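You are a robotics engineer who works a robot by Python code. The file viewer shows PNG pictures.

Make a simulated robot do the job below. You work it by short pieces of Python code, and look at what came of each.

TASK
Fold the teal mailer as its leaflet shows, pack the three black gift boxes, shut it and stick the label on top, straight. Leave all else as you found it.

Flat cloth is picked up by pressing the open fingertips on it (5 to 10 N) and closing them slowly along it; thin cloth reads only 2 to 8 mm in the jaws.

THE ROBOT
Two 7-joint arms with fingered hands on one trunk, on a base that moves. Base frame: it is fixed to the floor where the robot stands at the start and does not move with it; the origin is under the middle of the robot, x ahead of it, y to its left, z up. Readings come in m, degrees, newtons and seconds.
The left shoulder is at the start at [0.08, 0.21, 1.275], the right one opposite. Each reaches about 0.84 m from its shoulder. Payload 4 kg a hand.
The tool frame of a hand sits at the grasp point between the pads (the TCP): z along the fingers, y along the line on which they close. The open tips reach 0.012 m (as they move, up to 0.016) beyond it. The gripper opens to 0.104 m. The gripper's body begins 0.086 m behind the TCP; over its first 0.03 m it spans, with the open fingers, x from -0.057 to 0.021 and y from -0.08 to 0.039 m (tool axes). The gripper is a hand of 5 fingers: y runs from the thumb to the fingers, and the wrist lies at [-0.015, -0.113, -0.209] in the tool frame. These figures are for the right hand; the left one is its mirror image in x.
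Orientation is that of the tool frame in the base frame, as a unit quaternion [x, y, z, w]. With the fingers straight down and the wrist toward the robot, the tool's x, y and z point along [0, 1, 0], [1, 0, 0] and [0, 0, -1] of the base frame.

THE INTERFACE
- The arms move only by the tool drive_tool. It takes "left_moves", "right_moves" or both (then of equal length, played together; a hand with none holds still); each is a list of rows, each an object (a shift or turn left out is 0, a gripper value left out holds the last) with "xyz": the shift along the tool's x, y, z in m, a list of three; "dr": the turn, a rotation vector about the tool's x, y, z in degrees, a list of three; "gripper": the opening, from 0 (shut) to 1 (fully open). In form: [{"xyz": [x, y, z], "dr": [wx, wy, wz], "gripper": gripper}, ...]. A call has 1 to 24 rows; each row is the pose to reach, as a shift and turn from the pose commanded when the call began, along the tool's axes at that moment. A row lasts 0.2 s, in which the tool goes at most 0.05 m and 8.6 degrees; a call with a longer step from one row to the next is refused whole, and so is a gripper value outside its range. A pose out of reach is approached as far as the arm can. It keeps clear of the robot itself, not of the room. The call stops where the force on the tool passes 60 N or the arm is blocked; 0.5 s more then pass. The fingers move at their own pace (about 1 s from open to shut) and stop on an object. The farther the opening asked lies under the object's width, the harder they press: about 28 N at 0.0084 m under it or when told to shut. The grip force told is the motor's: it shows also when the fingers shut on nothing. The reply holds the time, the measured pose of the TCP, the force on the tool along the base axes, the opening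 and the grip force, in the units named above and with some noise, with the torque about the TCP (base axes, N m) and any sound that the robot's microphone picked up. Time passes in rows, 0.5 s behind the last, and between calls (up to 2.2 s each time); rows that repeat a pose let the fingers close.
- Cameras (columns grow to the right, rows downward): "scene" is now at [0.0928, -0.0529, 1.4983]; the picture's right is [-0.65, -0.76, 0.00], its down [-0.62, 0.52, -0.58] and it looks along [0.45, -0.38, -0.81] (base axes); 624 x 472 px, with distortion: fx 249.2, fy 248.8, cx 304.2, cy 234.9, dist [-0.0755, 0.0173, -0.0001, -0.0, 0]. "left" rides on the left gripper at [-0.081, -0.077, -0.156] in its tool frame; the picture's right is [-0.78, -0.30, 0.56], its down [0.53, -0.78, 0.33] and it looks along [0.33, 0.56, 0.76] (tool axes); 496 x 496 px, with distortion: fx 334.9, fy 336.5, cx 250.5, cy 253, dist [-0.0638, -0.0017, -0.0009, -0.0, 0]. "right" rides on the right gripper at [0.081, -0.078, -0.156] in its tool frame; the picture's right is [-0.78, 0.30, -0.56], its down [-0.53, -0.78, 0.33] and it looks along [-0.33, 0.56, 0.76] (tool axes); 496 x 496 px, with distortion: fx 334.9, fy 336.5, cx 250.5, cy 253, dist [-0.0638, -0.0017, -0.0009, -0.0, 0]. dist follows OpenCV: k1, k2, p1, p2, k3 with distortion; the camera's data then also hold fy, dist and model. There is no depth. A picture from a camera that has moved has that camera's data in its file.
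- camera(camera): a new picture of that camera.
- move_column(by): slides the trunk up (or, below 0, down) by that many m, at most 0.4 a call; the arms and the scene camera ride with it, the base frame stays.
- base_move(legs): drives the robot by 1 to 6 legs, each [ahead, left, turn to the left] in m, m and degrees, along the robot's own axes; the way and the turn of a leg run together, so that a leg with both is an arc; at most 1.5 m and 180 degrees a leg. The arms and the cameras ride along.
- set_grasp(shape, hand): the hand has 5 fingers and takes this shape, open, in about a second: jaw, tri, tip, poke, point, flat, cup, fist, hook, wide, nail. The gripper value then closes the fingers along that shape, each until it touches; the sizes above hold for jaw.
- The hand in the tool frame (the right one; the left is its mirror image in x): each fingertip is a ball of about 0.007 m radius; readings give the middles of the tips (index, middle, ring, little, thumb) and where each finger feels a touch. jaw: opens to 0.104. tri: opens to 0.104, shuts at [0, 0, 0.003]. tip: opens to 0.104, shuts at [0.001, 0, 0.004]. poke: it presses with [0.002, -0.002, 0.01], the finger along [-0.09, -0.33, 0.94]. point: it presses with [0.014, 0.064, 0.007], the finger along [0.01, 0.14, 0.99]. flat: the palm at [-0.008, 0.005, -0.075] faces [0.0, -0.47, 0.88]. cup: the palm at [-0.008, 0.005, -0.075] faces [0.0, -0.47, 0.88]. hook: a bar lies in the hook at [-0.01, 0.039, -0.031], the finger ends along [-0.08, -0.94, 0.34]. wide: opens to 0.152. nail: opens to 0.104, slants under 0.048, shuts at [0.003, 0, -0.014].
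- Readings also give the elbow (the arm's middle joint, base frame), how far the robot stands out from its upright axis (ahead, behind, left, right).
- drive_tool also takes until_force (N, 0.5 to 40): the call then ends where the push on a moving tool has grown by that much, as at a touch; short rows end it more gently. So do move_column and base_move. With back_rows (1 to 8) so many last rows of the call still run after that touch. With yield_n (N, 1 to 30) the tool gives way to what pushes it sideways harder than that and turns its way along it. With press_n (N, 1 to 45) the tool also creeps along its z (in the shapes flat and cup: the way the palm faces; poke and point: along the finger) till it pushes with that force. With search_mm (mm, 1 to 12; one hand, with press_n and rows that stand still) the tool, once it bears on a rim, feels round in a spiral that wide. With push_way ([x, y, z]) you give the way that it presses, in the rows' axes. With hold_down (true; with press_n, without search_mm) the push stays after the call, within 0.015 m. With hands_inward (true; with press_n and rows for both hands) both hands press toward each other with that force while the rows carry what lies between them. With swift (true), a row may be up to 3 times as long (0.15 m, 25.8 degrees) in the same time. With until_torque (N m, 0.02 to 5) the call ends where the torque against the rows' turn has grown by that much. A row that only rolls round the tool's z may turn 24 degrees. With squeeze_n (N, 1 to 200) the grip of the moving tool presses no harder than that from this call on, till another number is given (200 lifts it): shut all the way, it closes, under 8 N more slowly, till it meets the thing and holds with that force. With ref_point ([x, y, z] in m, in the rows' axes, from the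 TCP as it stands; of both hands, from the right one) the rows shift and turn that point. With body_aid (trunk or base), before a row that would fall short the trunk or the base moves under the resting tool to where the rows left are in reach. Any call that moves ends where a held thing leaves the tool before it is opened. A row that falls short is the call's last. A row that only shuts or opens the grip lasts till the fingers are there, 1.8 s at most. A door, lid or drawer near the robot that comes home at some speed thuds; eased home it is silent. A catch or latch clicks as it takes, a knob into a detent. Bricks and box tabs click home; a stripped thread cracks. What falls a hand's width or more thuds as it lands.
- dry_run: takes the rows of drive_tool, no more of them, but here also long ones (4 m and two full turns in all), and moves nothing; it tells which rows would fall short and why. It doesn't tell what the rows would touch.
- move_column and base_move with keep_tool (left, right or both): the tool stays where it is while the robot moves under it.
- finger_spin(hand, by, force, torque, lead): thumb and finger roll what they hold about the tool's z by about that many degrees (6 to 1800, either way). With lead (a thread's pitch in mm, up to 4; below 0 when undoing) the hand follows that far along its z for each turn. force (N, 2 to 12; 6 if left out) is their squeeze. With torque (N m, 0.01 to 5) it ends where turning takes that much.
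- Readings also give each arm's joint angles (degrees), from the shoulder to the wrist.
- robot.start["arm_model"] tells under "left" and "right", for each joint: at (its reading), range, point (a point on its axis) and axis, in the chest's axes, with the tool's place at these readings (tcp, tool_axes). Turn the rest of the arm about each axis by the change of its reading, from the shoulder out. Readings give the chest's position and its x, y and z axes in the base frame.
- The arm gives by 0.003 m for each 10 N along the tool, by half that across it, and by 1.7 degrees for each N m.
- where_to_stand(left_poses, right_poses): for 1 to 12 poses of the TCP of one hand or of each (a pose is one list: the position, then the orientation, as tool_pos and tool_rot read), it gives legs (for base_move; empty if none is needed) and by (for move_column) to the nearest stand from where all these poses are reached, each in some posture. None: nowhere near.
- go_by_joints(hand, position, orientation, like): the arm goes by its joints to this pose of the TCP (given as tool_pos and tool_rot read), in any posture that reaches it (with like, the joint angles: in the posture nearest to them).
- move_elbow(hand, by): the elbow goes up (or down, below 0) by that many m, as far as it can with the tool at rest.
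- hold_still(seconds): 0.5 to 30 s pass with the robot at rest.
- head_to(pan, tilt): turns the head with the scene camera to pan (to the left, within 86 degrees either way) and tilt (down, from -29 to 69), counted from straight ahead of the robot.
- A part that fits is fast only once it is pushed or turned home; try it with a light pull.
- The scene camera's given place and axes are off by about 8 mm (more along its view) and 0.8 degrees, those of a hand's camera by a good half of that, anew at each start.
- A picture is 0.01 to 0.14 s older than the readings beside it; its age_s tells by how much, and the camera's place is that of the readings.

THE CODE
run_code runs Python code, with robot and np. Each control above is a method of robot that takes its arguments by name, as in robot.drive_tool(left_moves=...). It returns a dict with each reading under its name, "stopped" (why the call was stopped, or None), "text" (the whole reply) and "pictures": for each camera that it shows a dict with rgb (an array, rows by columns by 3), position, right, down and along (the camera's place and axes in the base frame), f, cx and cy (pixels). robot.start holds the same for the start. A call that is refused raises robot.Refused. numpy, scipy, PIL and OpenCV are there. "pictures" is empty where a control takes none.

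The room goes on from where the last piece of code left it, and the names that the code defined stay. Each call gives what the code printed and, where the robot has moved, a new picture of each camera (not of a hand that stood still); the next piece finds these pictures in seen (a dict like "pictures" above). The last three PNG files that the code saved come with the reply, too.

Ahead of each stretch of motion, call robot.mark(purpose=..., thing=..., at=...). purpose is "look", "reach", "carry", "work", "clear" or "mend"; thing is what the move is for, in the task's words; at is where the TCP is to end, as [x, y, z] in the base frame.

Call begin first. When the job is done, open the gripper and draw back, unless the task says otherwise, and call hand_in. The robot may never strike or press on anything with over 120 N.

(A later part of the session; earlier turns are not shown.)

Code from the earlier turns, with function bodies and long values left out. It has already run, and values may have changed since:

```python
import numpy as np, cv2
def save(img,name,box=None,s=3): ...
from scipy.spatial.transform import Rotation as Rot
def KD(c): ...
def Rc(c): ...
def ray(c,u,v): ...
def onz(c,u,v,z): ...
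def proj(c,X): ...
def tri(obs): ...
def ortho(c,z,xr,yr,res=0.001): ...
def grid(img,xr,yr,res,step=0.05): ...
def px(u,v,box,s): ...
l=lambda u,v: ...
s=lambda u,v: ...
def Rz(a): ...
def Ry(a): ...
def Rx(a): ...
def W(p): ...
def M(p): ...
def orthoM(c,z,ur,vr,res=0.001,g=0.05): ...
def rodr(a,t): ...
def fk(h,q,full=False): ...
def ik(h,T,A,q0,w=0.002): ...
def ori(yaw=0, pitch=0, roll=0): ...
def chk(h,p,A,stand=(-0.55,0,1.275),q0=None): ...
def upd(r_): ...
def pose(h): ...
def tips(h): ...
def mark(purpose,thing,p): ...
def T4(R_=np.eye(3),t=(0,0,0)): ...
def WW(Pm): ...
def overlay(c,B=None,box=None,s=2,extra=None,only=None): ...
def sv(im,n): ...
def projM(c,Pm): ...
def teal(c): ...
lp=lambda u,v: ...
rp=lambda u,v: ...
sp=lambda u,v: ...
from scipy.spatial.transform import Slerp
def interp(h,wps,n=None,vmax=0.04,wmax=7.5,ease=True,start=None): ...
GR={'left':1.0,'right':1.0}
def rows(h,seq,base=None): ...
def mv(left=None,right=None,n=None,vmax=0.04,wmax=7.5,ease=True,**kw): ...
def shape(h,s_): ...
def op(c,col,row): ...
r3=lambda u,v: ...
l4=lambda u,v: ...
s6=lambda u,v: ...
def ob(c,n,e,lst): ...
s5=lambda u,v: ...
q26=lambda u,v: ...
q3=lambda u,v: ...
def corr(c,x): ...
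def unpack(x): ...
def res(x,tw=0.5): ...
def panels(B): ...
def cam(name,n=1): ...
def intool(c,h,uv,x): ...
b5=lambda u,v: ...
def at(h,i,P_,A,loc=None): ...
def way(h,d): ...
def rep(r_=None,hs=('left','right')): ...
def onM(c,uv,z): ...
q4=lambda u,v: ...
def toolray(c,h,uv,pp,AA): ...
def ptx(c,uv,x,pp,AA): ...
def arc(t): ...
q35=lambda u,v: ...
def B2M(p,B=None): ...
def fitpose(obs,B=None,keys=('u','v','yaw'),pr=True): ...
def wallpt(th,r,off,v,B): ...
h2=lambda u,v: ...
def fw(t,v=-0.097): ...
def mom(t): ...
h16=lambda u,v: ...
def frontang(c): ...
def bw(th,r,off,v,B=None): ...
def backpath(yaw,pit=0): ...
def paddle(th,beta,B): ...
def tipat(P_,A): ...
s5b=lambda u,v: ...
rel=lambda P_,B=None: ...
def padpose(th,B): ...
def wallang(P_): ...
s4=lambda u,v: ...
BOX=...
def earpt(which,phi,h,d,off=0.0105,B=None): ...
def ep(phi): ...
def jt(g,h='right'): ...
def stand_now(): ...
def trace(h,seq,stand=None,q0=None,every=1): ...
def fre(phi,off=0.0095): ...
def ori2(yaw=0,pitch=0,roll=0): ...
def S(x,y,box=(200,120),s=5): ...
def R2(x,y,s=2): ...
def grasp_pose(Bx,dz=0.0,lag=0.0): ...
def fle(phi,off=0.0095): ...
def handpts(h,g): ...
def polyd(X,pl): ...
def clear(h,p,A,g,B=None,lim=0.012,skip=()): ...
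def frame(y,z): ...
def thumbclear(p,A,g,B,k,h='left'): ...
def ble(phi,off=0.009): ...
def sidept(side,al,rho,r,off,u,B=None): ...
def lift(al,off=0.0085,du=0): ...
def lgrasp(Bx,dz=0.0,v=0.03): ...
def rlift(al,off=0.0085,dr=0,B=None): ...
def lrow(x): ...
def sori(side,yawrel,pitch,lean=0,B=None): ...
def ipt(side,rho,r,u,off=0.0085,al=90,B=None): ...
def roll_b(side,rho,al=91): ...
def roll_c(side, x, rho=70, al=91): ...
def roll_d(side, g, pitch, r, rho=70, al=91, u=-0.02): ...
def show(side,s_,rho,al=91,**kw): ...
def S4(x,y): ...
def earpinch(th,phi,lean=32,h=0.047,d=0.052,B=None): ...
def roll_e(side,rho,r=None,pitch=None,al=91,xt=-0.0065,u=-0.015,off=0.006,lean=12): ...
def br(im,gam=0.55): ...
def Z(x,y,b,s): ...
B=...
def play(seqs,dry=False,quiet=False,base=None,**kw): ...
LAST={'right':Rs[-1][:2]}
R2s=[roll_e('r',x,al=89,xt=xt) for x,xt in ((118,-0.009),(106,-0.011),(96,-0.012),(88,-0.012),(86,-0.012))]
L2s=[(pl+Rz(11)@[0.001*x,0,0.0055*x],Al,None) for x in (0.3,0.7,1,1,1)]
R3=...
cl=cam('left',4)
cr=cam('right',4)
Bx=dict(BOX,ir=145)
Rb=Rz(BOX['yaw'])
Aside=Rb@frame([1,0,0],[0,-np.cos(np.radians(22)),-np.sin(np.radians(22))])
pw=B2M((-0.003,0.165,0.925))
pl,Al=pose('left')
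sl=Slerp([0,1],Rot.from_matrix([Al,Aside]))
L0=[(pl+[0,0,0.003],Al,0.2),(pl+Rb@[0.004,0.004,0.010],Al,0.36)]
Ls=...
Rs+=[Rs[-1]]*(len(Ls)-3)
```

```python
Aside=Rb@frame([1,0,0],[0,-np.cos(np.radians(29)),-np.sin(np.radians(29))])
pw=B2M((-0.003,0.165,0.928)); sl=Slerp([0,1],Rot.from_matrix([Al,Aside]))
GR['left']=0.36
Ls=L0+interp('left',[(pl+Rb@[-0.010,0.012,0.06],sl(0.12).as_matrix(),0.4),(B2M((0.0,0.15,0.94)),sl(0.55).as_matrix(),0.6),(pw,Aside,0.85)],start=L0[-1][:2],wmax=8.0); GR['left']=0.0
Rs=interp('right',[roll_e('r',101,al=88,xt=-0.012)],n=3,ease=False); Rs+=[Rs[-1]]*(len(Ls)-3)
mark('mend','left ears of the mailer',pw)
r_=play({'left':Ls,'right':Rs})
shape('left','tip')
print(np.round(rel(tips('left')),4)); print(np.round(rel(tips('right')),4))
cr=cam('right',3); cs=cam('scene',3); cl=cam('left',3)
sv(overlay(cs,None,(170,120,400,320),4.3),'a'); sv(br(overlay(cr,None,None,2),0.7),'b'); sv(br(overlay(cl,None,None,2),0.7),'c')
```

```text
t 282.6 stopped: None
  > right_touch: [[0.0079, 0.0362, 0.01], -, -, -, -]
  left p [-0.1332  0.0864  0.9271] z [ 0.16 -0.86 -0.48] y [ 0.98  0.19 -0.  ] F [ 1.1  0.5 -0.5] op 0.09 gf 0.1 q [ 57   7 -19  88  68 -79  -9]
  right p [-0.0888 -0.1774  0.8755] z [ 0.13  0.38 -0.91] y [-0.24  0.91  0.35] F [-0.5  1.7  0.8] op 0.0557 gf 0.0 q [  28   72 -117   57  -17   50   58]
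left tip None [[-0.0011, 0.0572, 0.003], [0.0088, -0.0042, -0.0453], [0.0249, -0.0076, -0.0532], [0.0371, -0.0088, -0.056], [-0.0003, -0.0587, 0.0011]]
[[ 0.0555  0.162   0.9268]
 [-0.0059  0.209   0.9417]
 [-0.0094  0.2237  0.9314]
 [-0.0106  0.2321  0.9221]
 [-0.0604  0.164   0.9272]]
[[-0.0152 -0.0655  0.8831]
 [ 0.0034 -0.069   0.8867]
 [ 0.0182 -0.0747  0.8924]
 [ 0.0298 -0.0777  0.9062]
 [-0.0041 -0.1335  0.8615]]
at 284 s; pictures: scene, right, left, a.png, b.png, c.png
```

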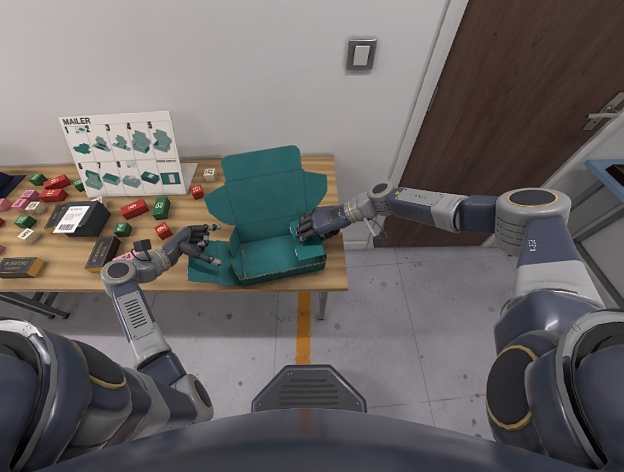

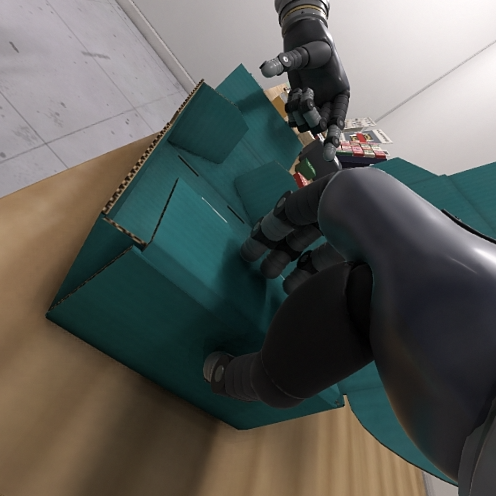

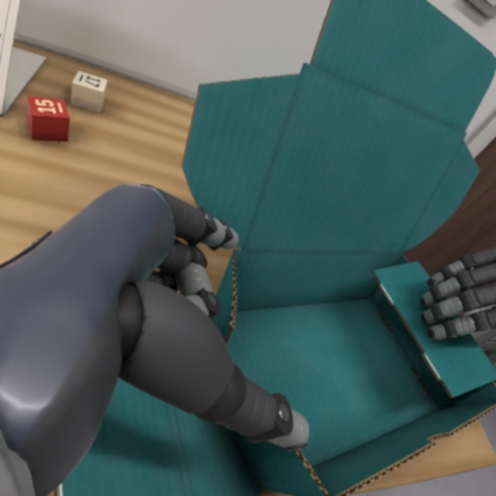

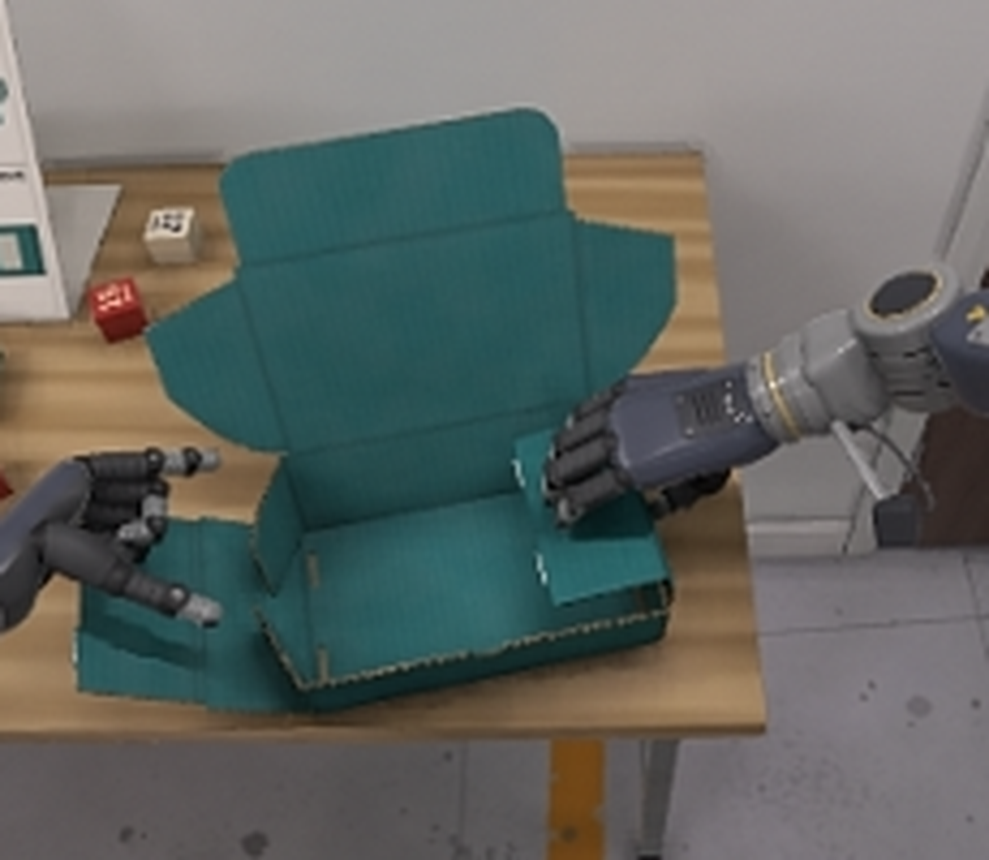

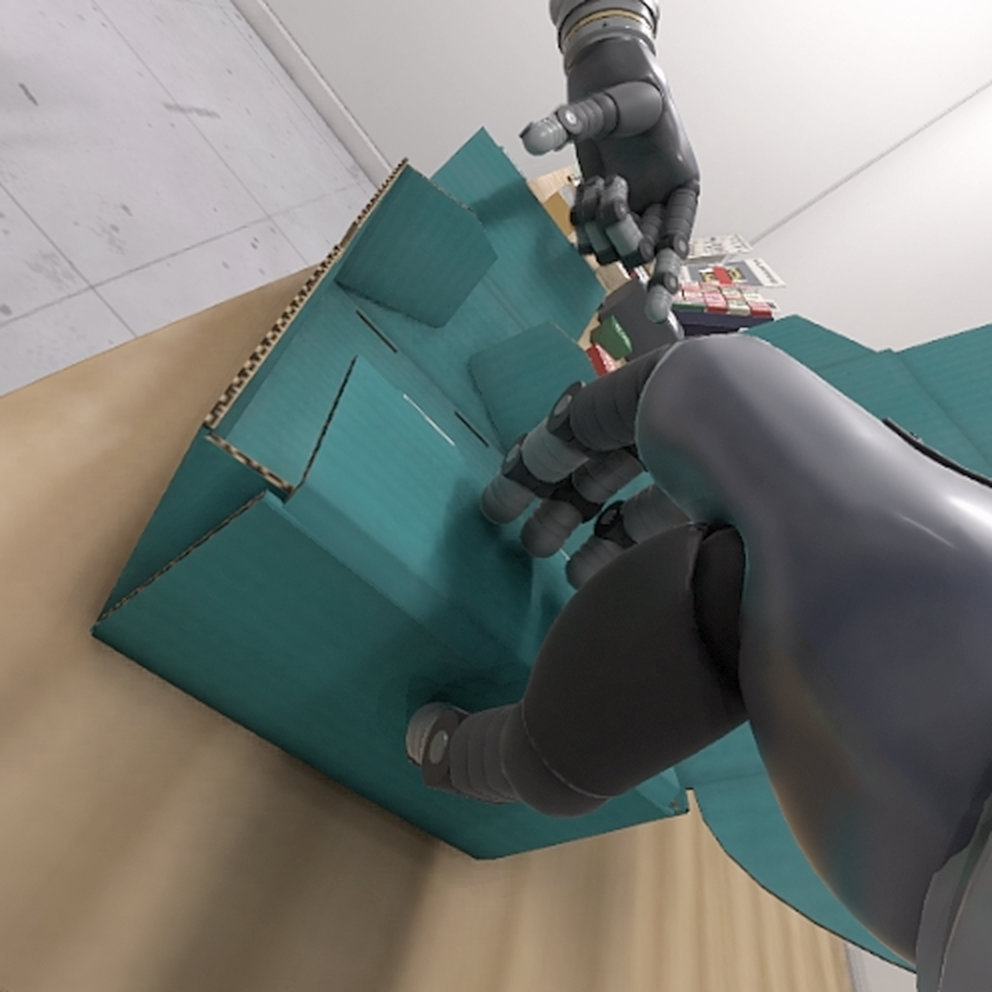

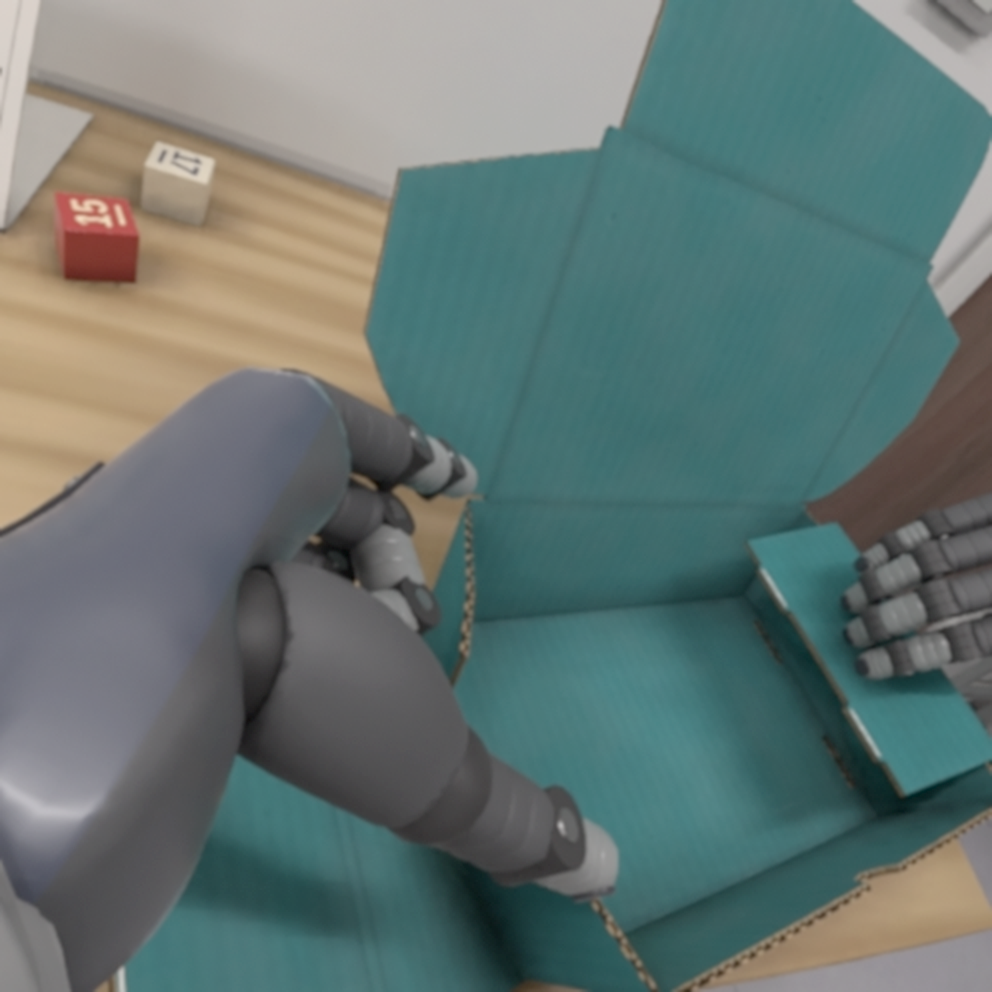

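```python
obs=[(cs,S4(145,329),'fl',5),(cs,S4(673,236),'fr',5),(cs,S4(665,640),'floor',0),(cs,S4(323,663),'slot2','c'),(cs,S4(314,569),'slot0','c'),(cs,S4(303,688),'front',2),(cs,S4(78,689),'il',3),
     (cl,R2(400,171),'fl',5),(cl,R2(472,500),'back',2),(cl,R2(465,657),'ebl',3),(cl,R2(752,542),'ir',2),(cl,R2(902,796),'ir',3),(cl,R2(863,878),'front',3),
     (cr,R2(94,632),'orr',0),(cr,R2(481,857),'orr',1),(cr,R2(266,492),'orr',3),(cr,R2(356,356),'ir',3),(cr,R2(208,426),'front',7),(cr,R2(405,160),'front',2),(cr,R2(484,128),'il',3),
     (cr,R2(497,258),'efl',2),(cr,R2(440,327),'efl',1),(cr,R2(549,321),'ebl',2),(cr,R2(468,361),'ebl',1),(cr,R2(377,331),'slot2','c'),(cr,R2(471,428),'slot0','c')]
B=fitpose(obs,dict(BOX,back=75,ebl=72,efl=68),keys=('u','v','yaw','front','back','lid','ol','orr','ir','efl','ebl'))
BOX.update({k:B[k] for k in ('u','v','yaw','front','back','lid','ol','orr','ir','efl','ebl')})
Pn=panels(BOX); print(np.round(rel(Pn['ebl']),4),np.round(rel(Pn['efl']),4),sep='\n')
sv(br(overlay(cr,BOX,(120,40,360,280),4,only=['efl','ebl','front','floor','ol']),0.7),'b'); sv(br(overlay(cl,BOX,None,2,only=['efl','ebl','front','floor','back']),0.7),'c')
print(np.round(rel(tips('left')),4)); print(np.round(rel(tips('right')),4))
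```

```text
{'u': np.float64(-0.1043), 'v': np.float64(-0.0744), 'yaw': np.float64(12.2539), 'front': np.float64(78.1541), 'back': np.float64(79.7583), 'lid': np.float64(-13.0968), 'ol': np.float64(32.0505), 'orr': np.float64(86.5733), 'ir': np.float64(102.5915), 'efl': np.float64(65.8565), 'ebl': np.float64(63.0723)} res [  1.   -1.4   1.2  -0.3  -0.7   0.1   0.3  -0.2   0.2  -0.3  -0.1  -0.9
  -0.3  -0.1  -0.    3.    3.6   2.6   0.4 -32.9  -2.3   0.9   1.6   1.2
   5.1   2.6  -0.4  -2.1   0.4   0.3   1.2   1.3  -0.   -0.5   4.4  -0.1
   4.1  -0.9  -0.3  -0.3   1.5  -1.7   0.8   0.2   0.1  -1.7   0.   -1.5
   1.2   0.9   1.1   0.7]
[[0.0768 0.1196 0.8055]
 [0.0135 0.1523 0.817 ]
 [0.0236 0.1523 0.8728]
 [0.0475 0.1411 0.881 ]
 [0.0897 0.1196 0.8766]]
[[-0.0769  0.1196  0.8055]
 [-0.0125  0.1491  0.819 ]
 [-0.0241  0.1491  0.8745]
 [-0.0488  0.139   0.882 ]
 [-0.092   0.1196  0.8772]]
[[ 0.0629  0.1588  0.9268]
 [ 0.0028  0.2075  0.9417]
 [-0.0002  0.2223  0.9314]
 [-0.0012  0.2307  0.9221]
 [-0.0529  0.1639  0.9272]]
[[-0.014  -0.0666  0.8831]
 [ 0.0046 -0.0707  0.8867]
 [ 0.0191 -0.0768  0.8924]
 [ 0.0307 -0.0801  0.9062]
 [-0.0047 -0.1349  0.8615]]
at 284 s; pictures: b.png, c.png
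```

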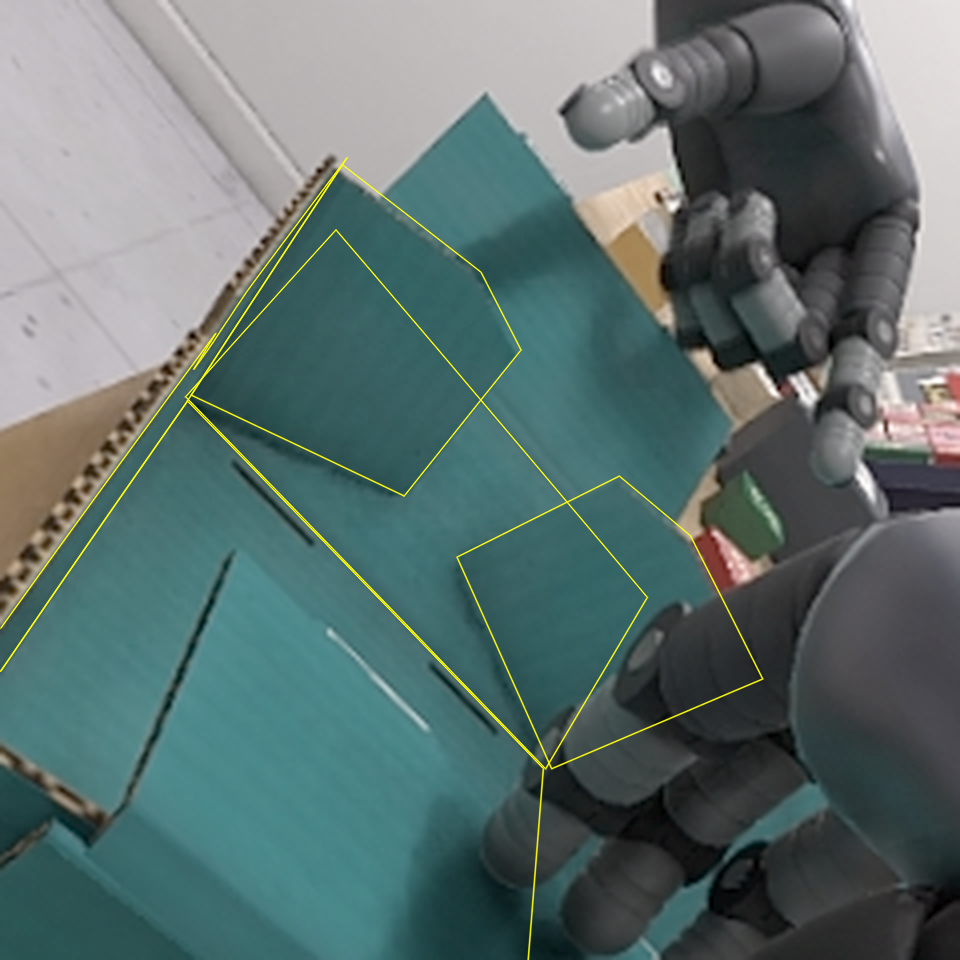

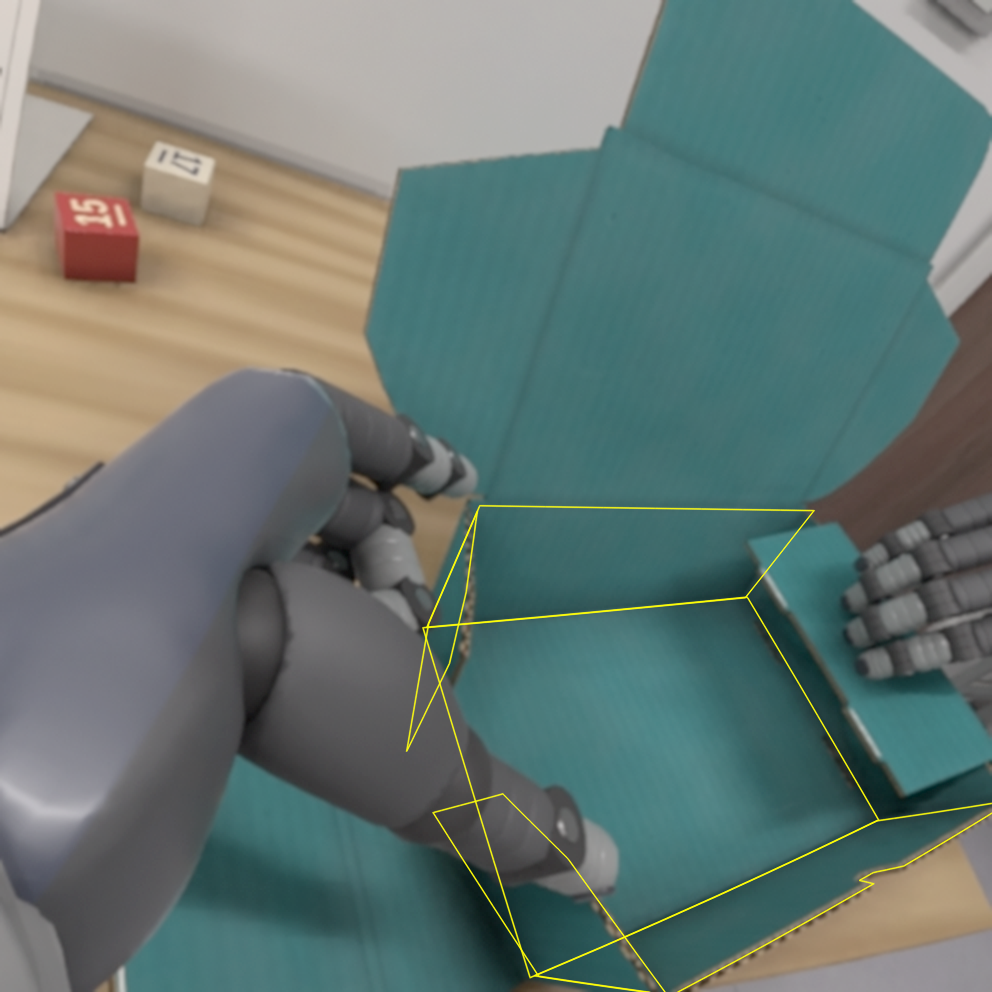

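```python
Rb=Rz(BOX['yaw']); Aside=Rb@frame([1,0,0],[0,-np.cos(np.radians(27)),-np.sin(np.radians(27))])
p1=B2M((0.0,0.128,0.899)); p2=B2M((0.0,0.128,0.878))
mark('reach','left ears of the mailer',p2)
r_=mv(left=[(p1,Aside,0.96)],n=4,quiet=True)
r_=play({'left':[(p1+(p2-p1)*x,Aside,0.96) for x in (0.25,0.5,0.65,0.8,0.9,1.0)]},until_force=4)
print(np.round(rel(tips('left')),4),rel(pose('left')[0]))
cr=cam('right',3); cl=cam('left',3)
sv(br(overlay(cr,None,(120,40,360,280),4),0.7),'b'); sv(br(overlay(cl,None,None,2),0.7),'c')
```

```text
t 286.9 stopped: stopped in row 6 (left hand): the force on the tool changed by as much as was asked; the commanded pose now lies on the row's line, as far along as the tool got
  > left_touch: [[0.0046, 0.0554, -0.0063], -, -, -, [0.005, -0.0561, -0.0062]]
  > stopped in row 6 (left hand): the force on the tool changed by as much as was asked; the commanded pose now lies on the row's line, as far along as the tool got
  left p [-0.1308  0.0519  0.8832] z [ 0.19 -0.87 -0.46] y [ 0.98  0.22 -0.  ] F [ 1.  -1.1  3.3] op 0.0885 gf 0.2 q [ 54   2 -20  83  70 -70 -15]
[[ 0.0567  0.1263  0.8825]
 [-0.0029  0.1745  0.8968]
 [-0.0068  0.1899  0.8858]
 [-0.0073  0.2012  0.8799]
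 [-0.0562  0.1268  0.8827]] [0.0009 0.1291 0.8832]
at 288 s; pictures: scene, left, b.png, c.png
```

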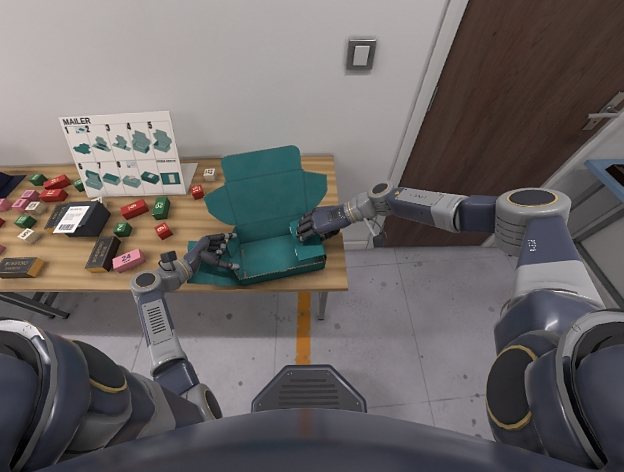

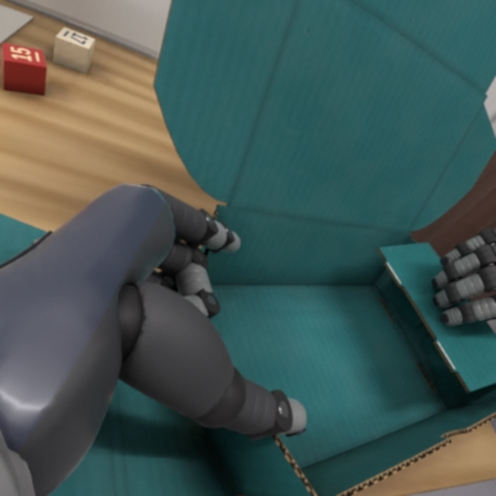

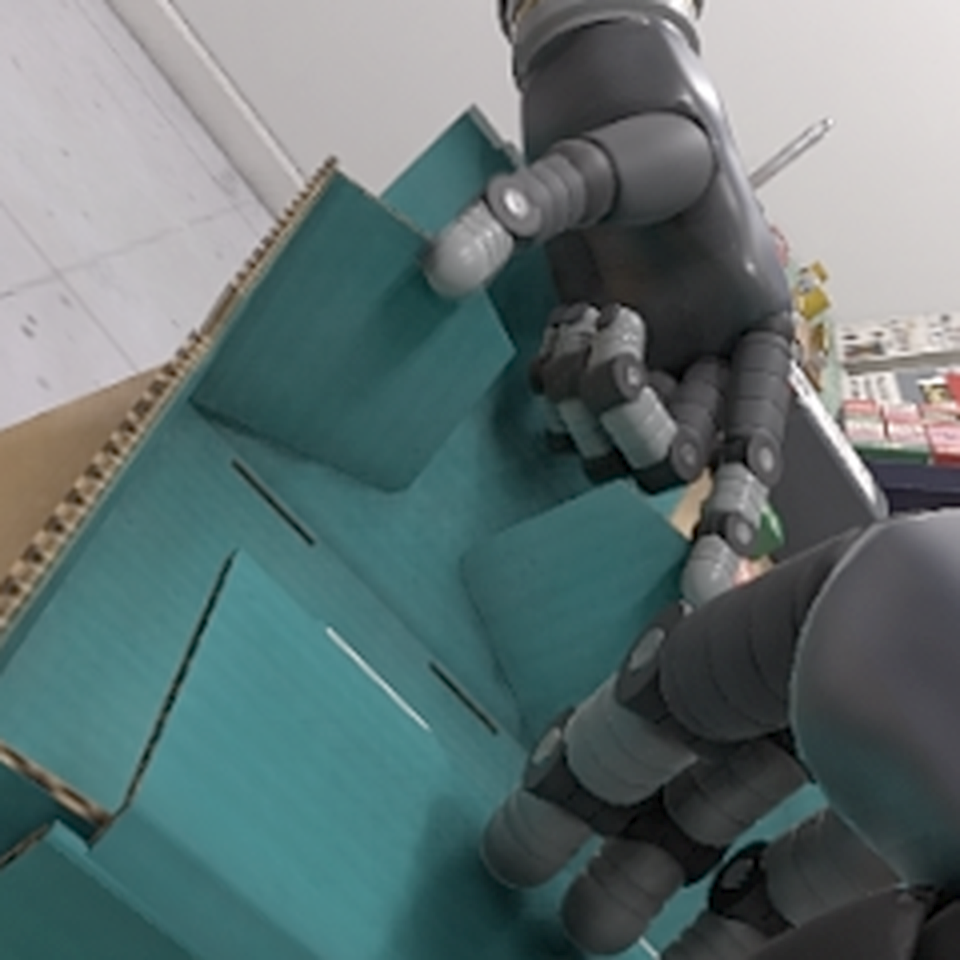

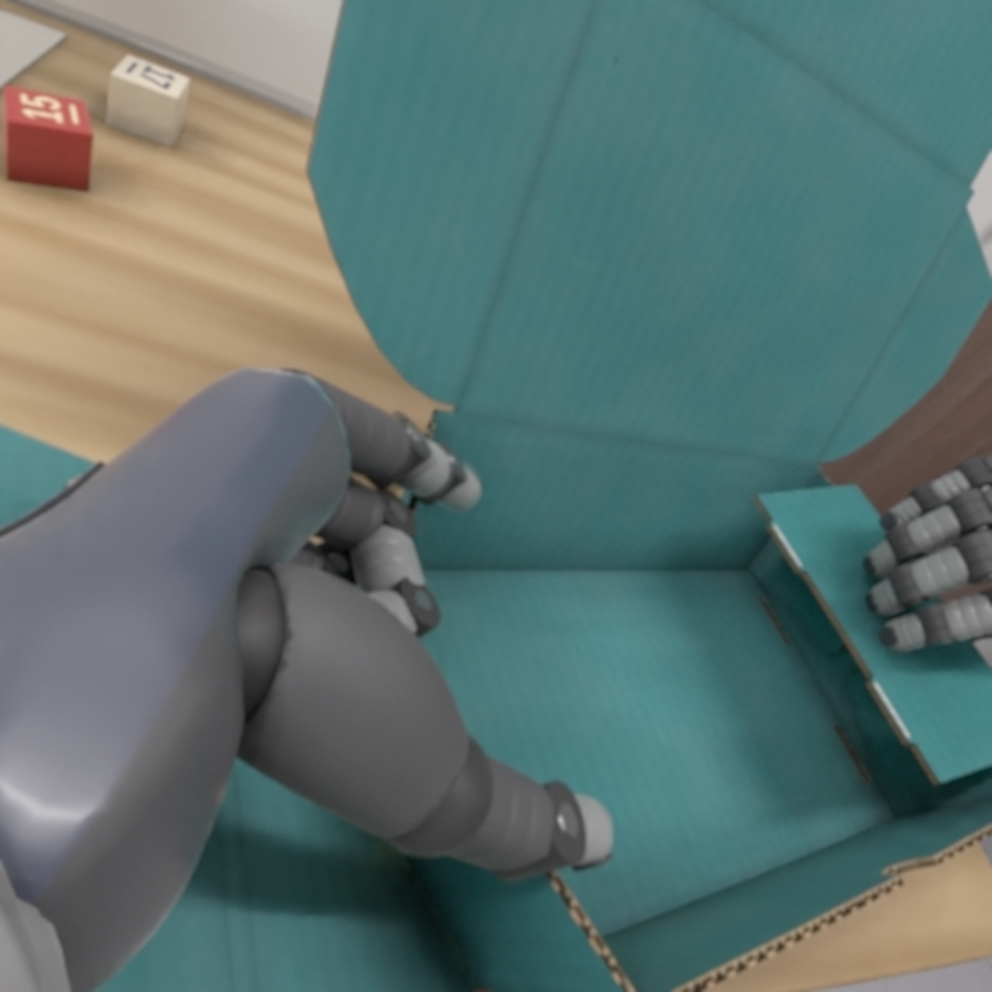

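```python
pl,Al=pose('left'); GR['left']=0.96
Ls=[(pl+Rb@np.array([0,-dv,-dz]),Aside,g) for dv,dz,g in ((0.003,0.0015,0.94),(0.007,0.003,0.88),(0.011,0.0045,0.81),(0.014,0.006,0.74),(0.0155,0.0075,0.68),(0.016,0.0085,0.64),(0.016,0.009,0.64))]
mark('work','left ears of the mailer',Ls[-1][0])
r_=play({'left':Ls}); rep(None,('right',))
print(np.round(rel(tips('left')),4),rel(pose('left')[0]))
cr=cam('right',3); cl=cam('left',3); cs=cam('scene',2)
Bx=dict(BOX,front=88,back=88,lid=-3,efl=88,ebl=88)
sv(overlay(cs,Bx,(170,120,400,320),4.3,only=['orr','ir','floor','front','ol','il','back','lid']),'a')
sv(br(overlay(cr,Bx,(20,40,360,380),2.9,only=['efl','ebl','front','floor','orr']),0.7),'b'); sv(br(overlay(cl,Bx,None,2,only=['front','floor','back']),0.7),'c')
```

```text
t 290.0 stopped: None
  > left_touch: [[0.0028, 0.0449, -0.0181], [0.0104, 0.0236, -0.0235], -, -, [0.0071, -0.0497, -0.0246]]
  left p [-0.1273  0.0348  0.8757] z [ 0.19 -0.87 -0.46] y [0.98 0.21 0.  ] F [-3.9 -0.9  8.7] op 0.0656 gf 12.8 q [ 52   1 -22  83  70 -67 -15]
  right p [-0.0899 -0.1764  0.8755] z [ 0.13  0.39 -0.91] y [-0.24  0.91  0.35] F [0.1 1.2 0.1] op 0.0554 gf 0.0 q [  28   72 -117   56  -17   50   58]
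[[ 0.0377  0.1075  0.8749]
 [-0.0031  0.157   0.8895]
 [-0.007   0.1724  0.8786]
 [-0.0075  0.1837  0.8727]
 [-0.0457  0.1096  0.8763]] [0.0007 0.1116 0.8757]
at 291 s; pictures: scene, left, a.png, b.png, c.png
```

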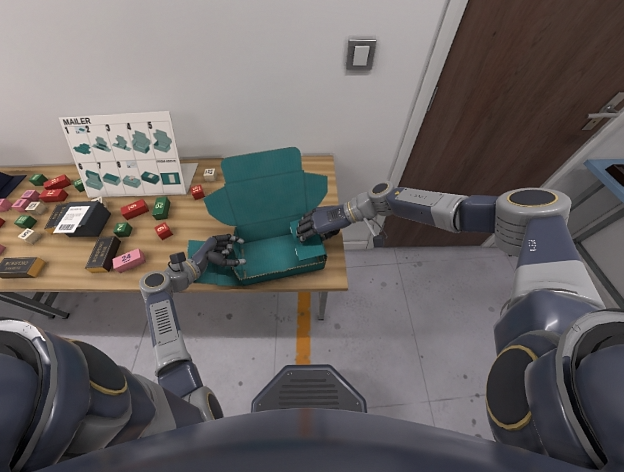

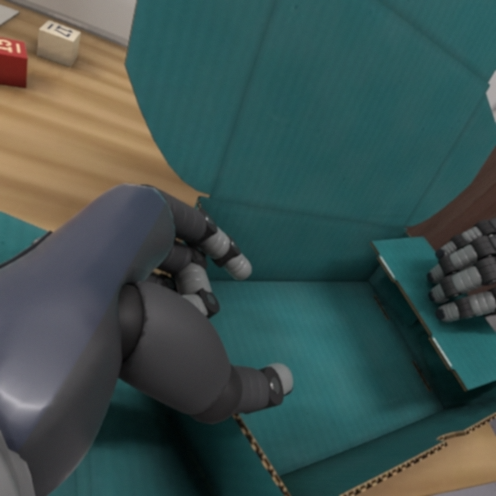

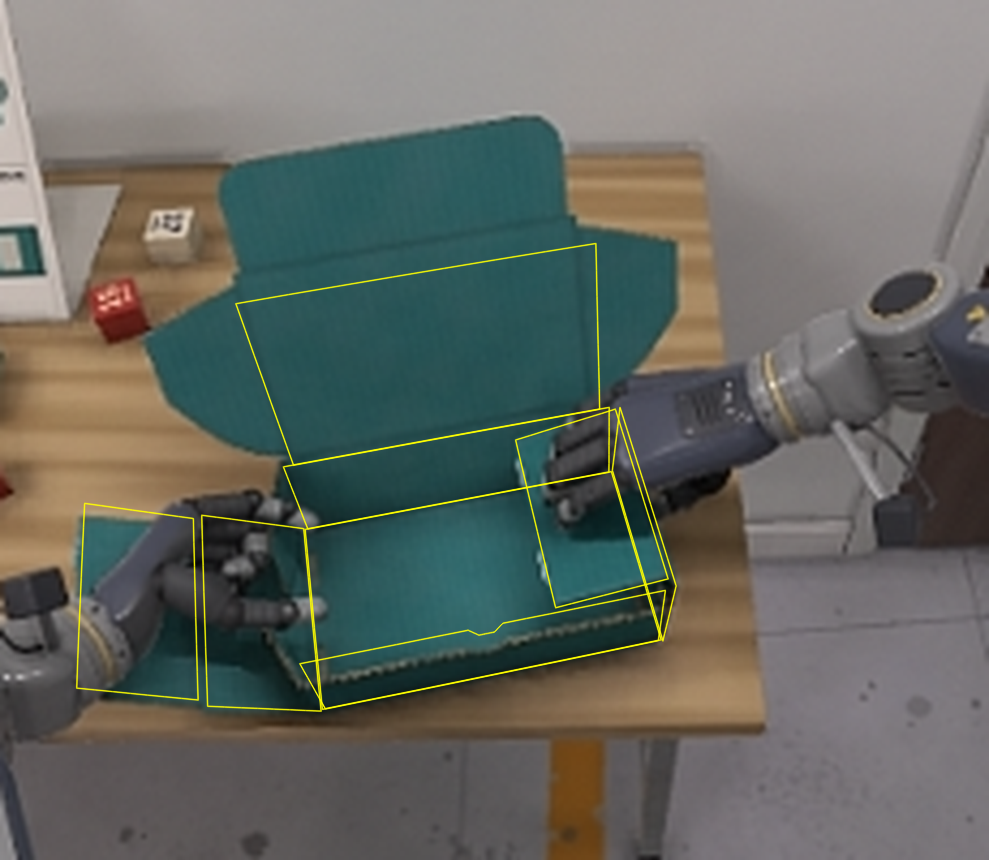

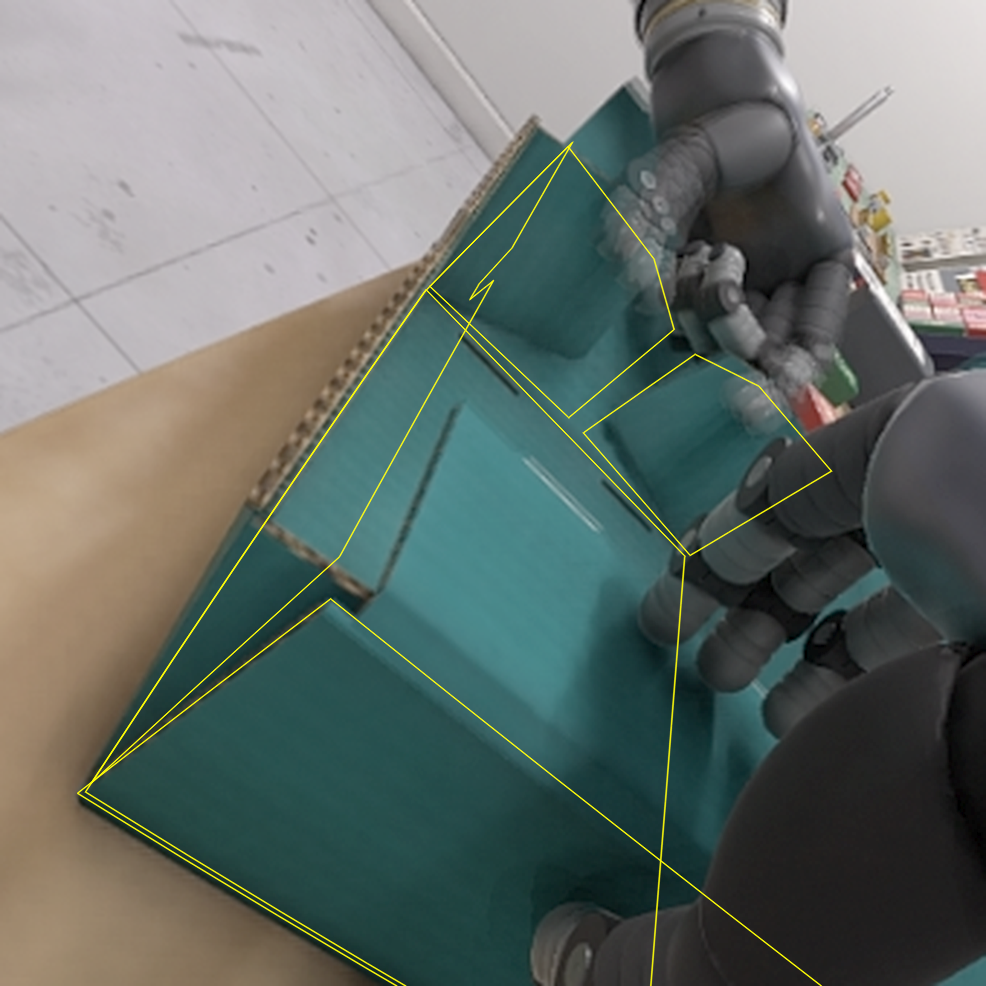

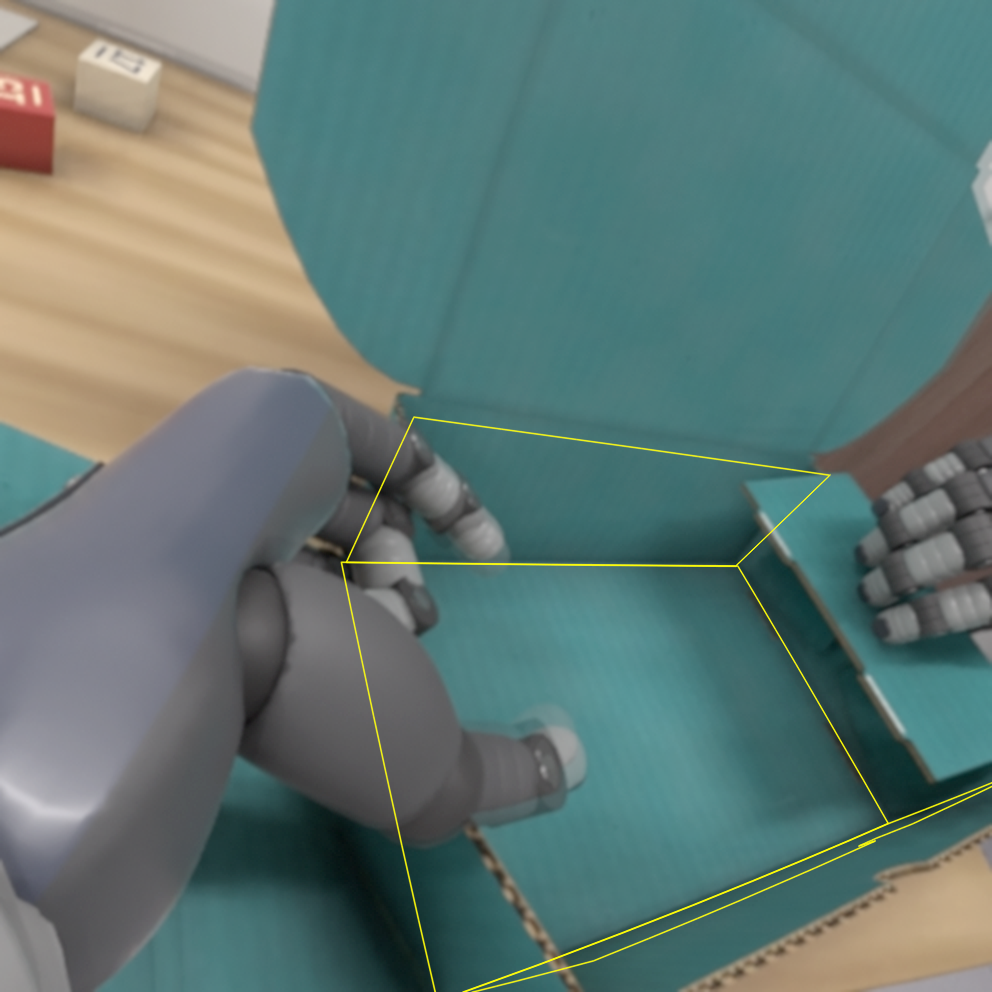

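```python
cr=cam('right',2); cl=cam('left',2); cs=cam('scene',2)
sv(br(overlay(cs,None,(180,200,290,300),8),0.7),'a')
sv(br(overlay(cr,None,(120,40,360,280),4),0.7),'b'); sv(br(overlay(cl,None,None,2),0.7),'c')
r0=robot.camera(camera='left'); print(r0['text'][:1500])
```

```text
taken
at 291 s; pictures: a.png, b.png, c.png
```

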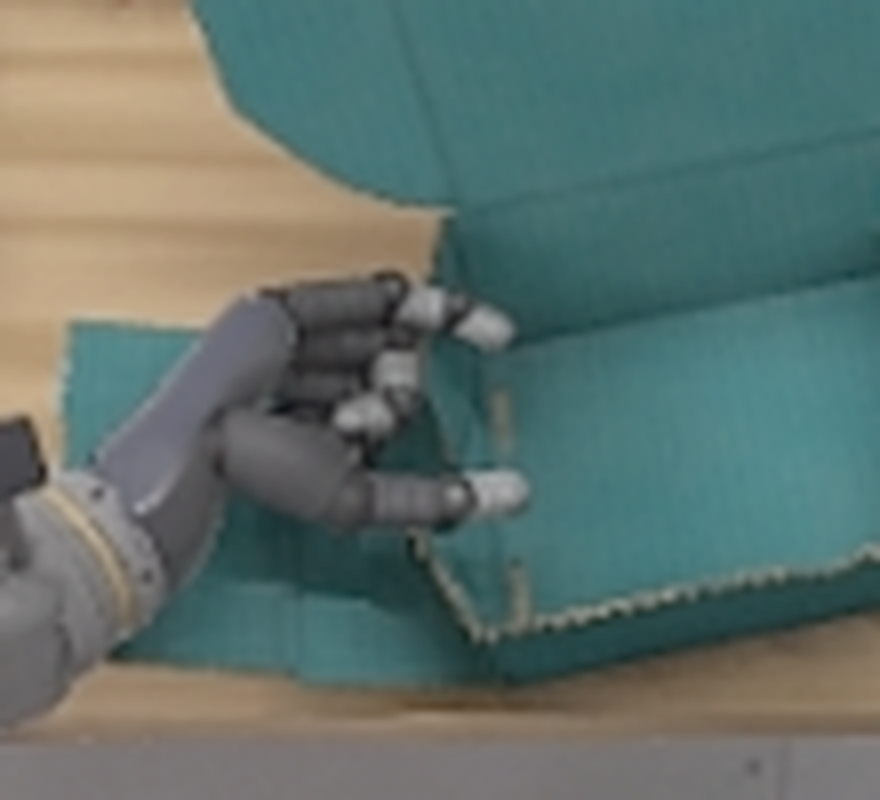

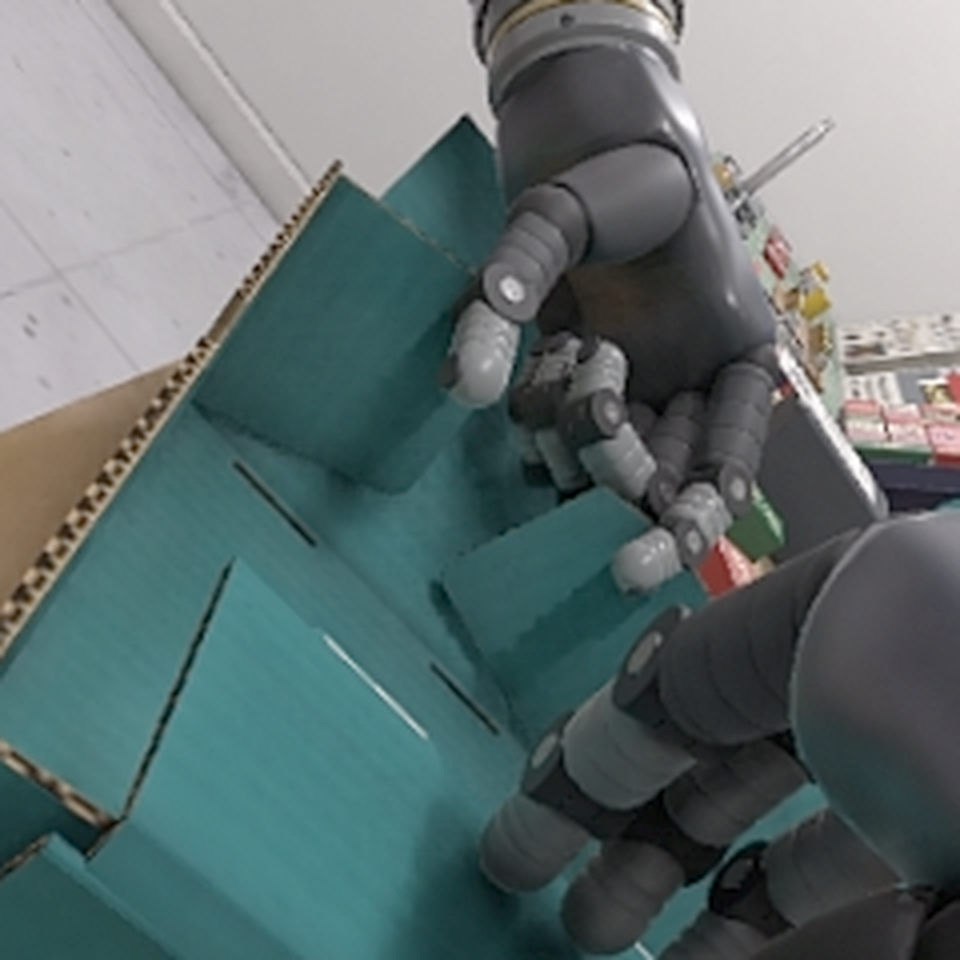

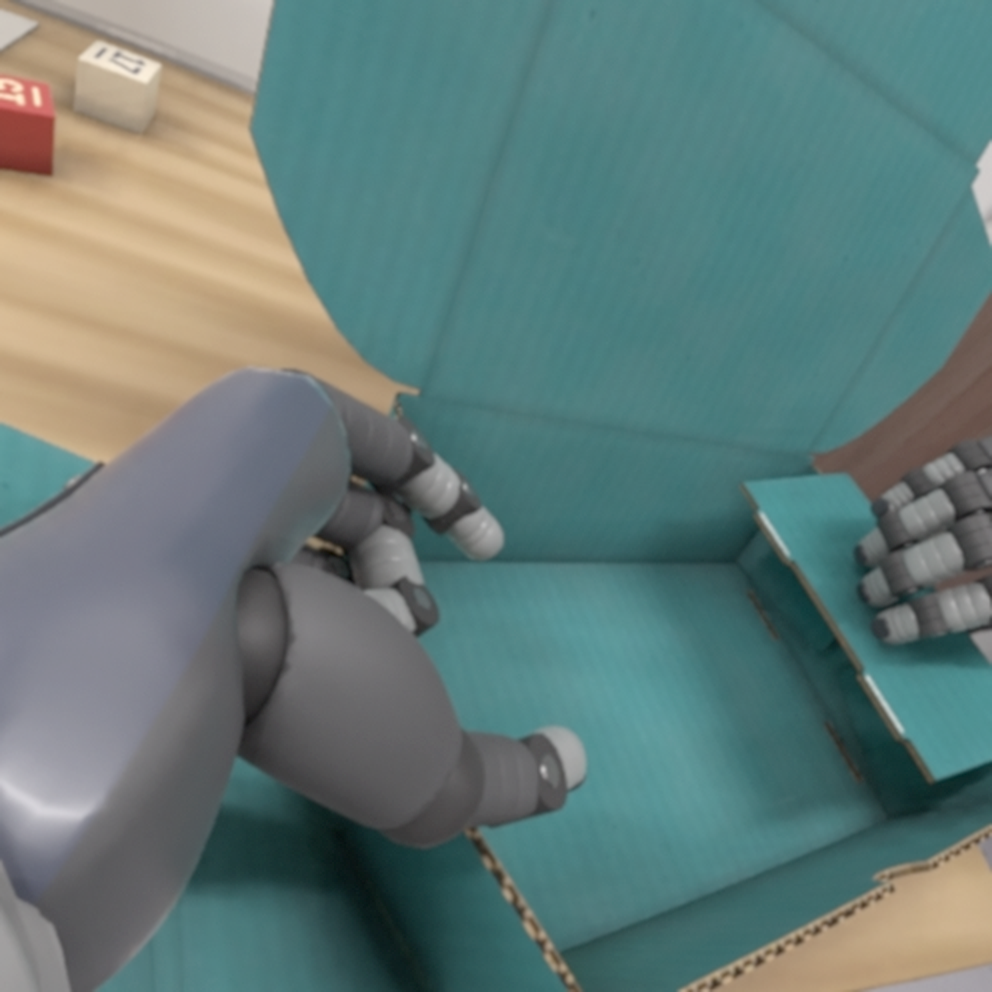

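```python
Aside=Rb@frame([1,0,0],[0,-np.cos(np.radians(15)),-np.sin(np.radians(15))])
pl,Al=pose('left'); sl=Slerp([0,1],Rot.from_matrix([Al,Aside]))
p1=B2M((0.0,0.132,0.892)); p2=B2M((0.0,0.132,0.874))
Ls=[(pl+Rb@[0,0.003,0.007],sl(0.1).as_matrix(),0.7),(pl+Rb@[0,0.010,0.014],sl(0.45).as_matrix(),0.9),(p1+[0,0,0.001],sl(0.85).as_matrix(),1.0),(p1,Aside,1.0)]
mark('mend','left ears of the mailer',p2)
r_=play({'left':Ls},base={'left':LAST['left']},quiet=True)
r_=play({'left':[(p1+(p2-p1)*x,Aside,1.0) for x in (0.2,0.35,0.5,0.6,0.7,0.8,0.9,1.0)]},base={'left':LAST['left']},until_force=13)
print(np.round(rel(tips('left')),4),rel(pose('left')[0]))
cr=cam('right',1); cl=cam('left',1); cs=cam('scene',2)
sv(br(overlay(cs,None,(180,200,290,300),8),0.7),'a')
sv(br(overlay(cr,None,(120,40,360,280),4),0.7),'b')
```

```text
t 294.3 stopped: stopped in row 8 (left hand): the force on the tool changed by as much as was asked; the commanded pose now lies on the row's line, as far along as the tool got
  > left_touch: [[0.005, 0.0554, -0.0067], -, -, -, [0.0032, -0.0636, -0.004]]
  > stopped in row 8 (left hand): the force on the tool changed by as much as was asked; the commanded pose now lies on the row's line, as far along as the tool got
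  left p [-0.132   0.0554  0.8808] z [ 0.21 -0.94 -0.25] y [0.98 0.22 0.01] F [-0.4  0.4  8.8] op 0.0985 gf 0.0 q [ 54   4 -18  73  83 -73 -21]
[[ 0.0583  0.1307  0.8801]
 [-0.0035  0.18    0.8843]
 [-0.0071  0.1927  0.8702]
 [-0.0076  0.2025  0.862 ]
 [-0.0595  0.1306  0.8812]] [0.0005 0.1328 0.8808]
at 294 s; pictures: scene, left, a.png, b.png
```

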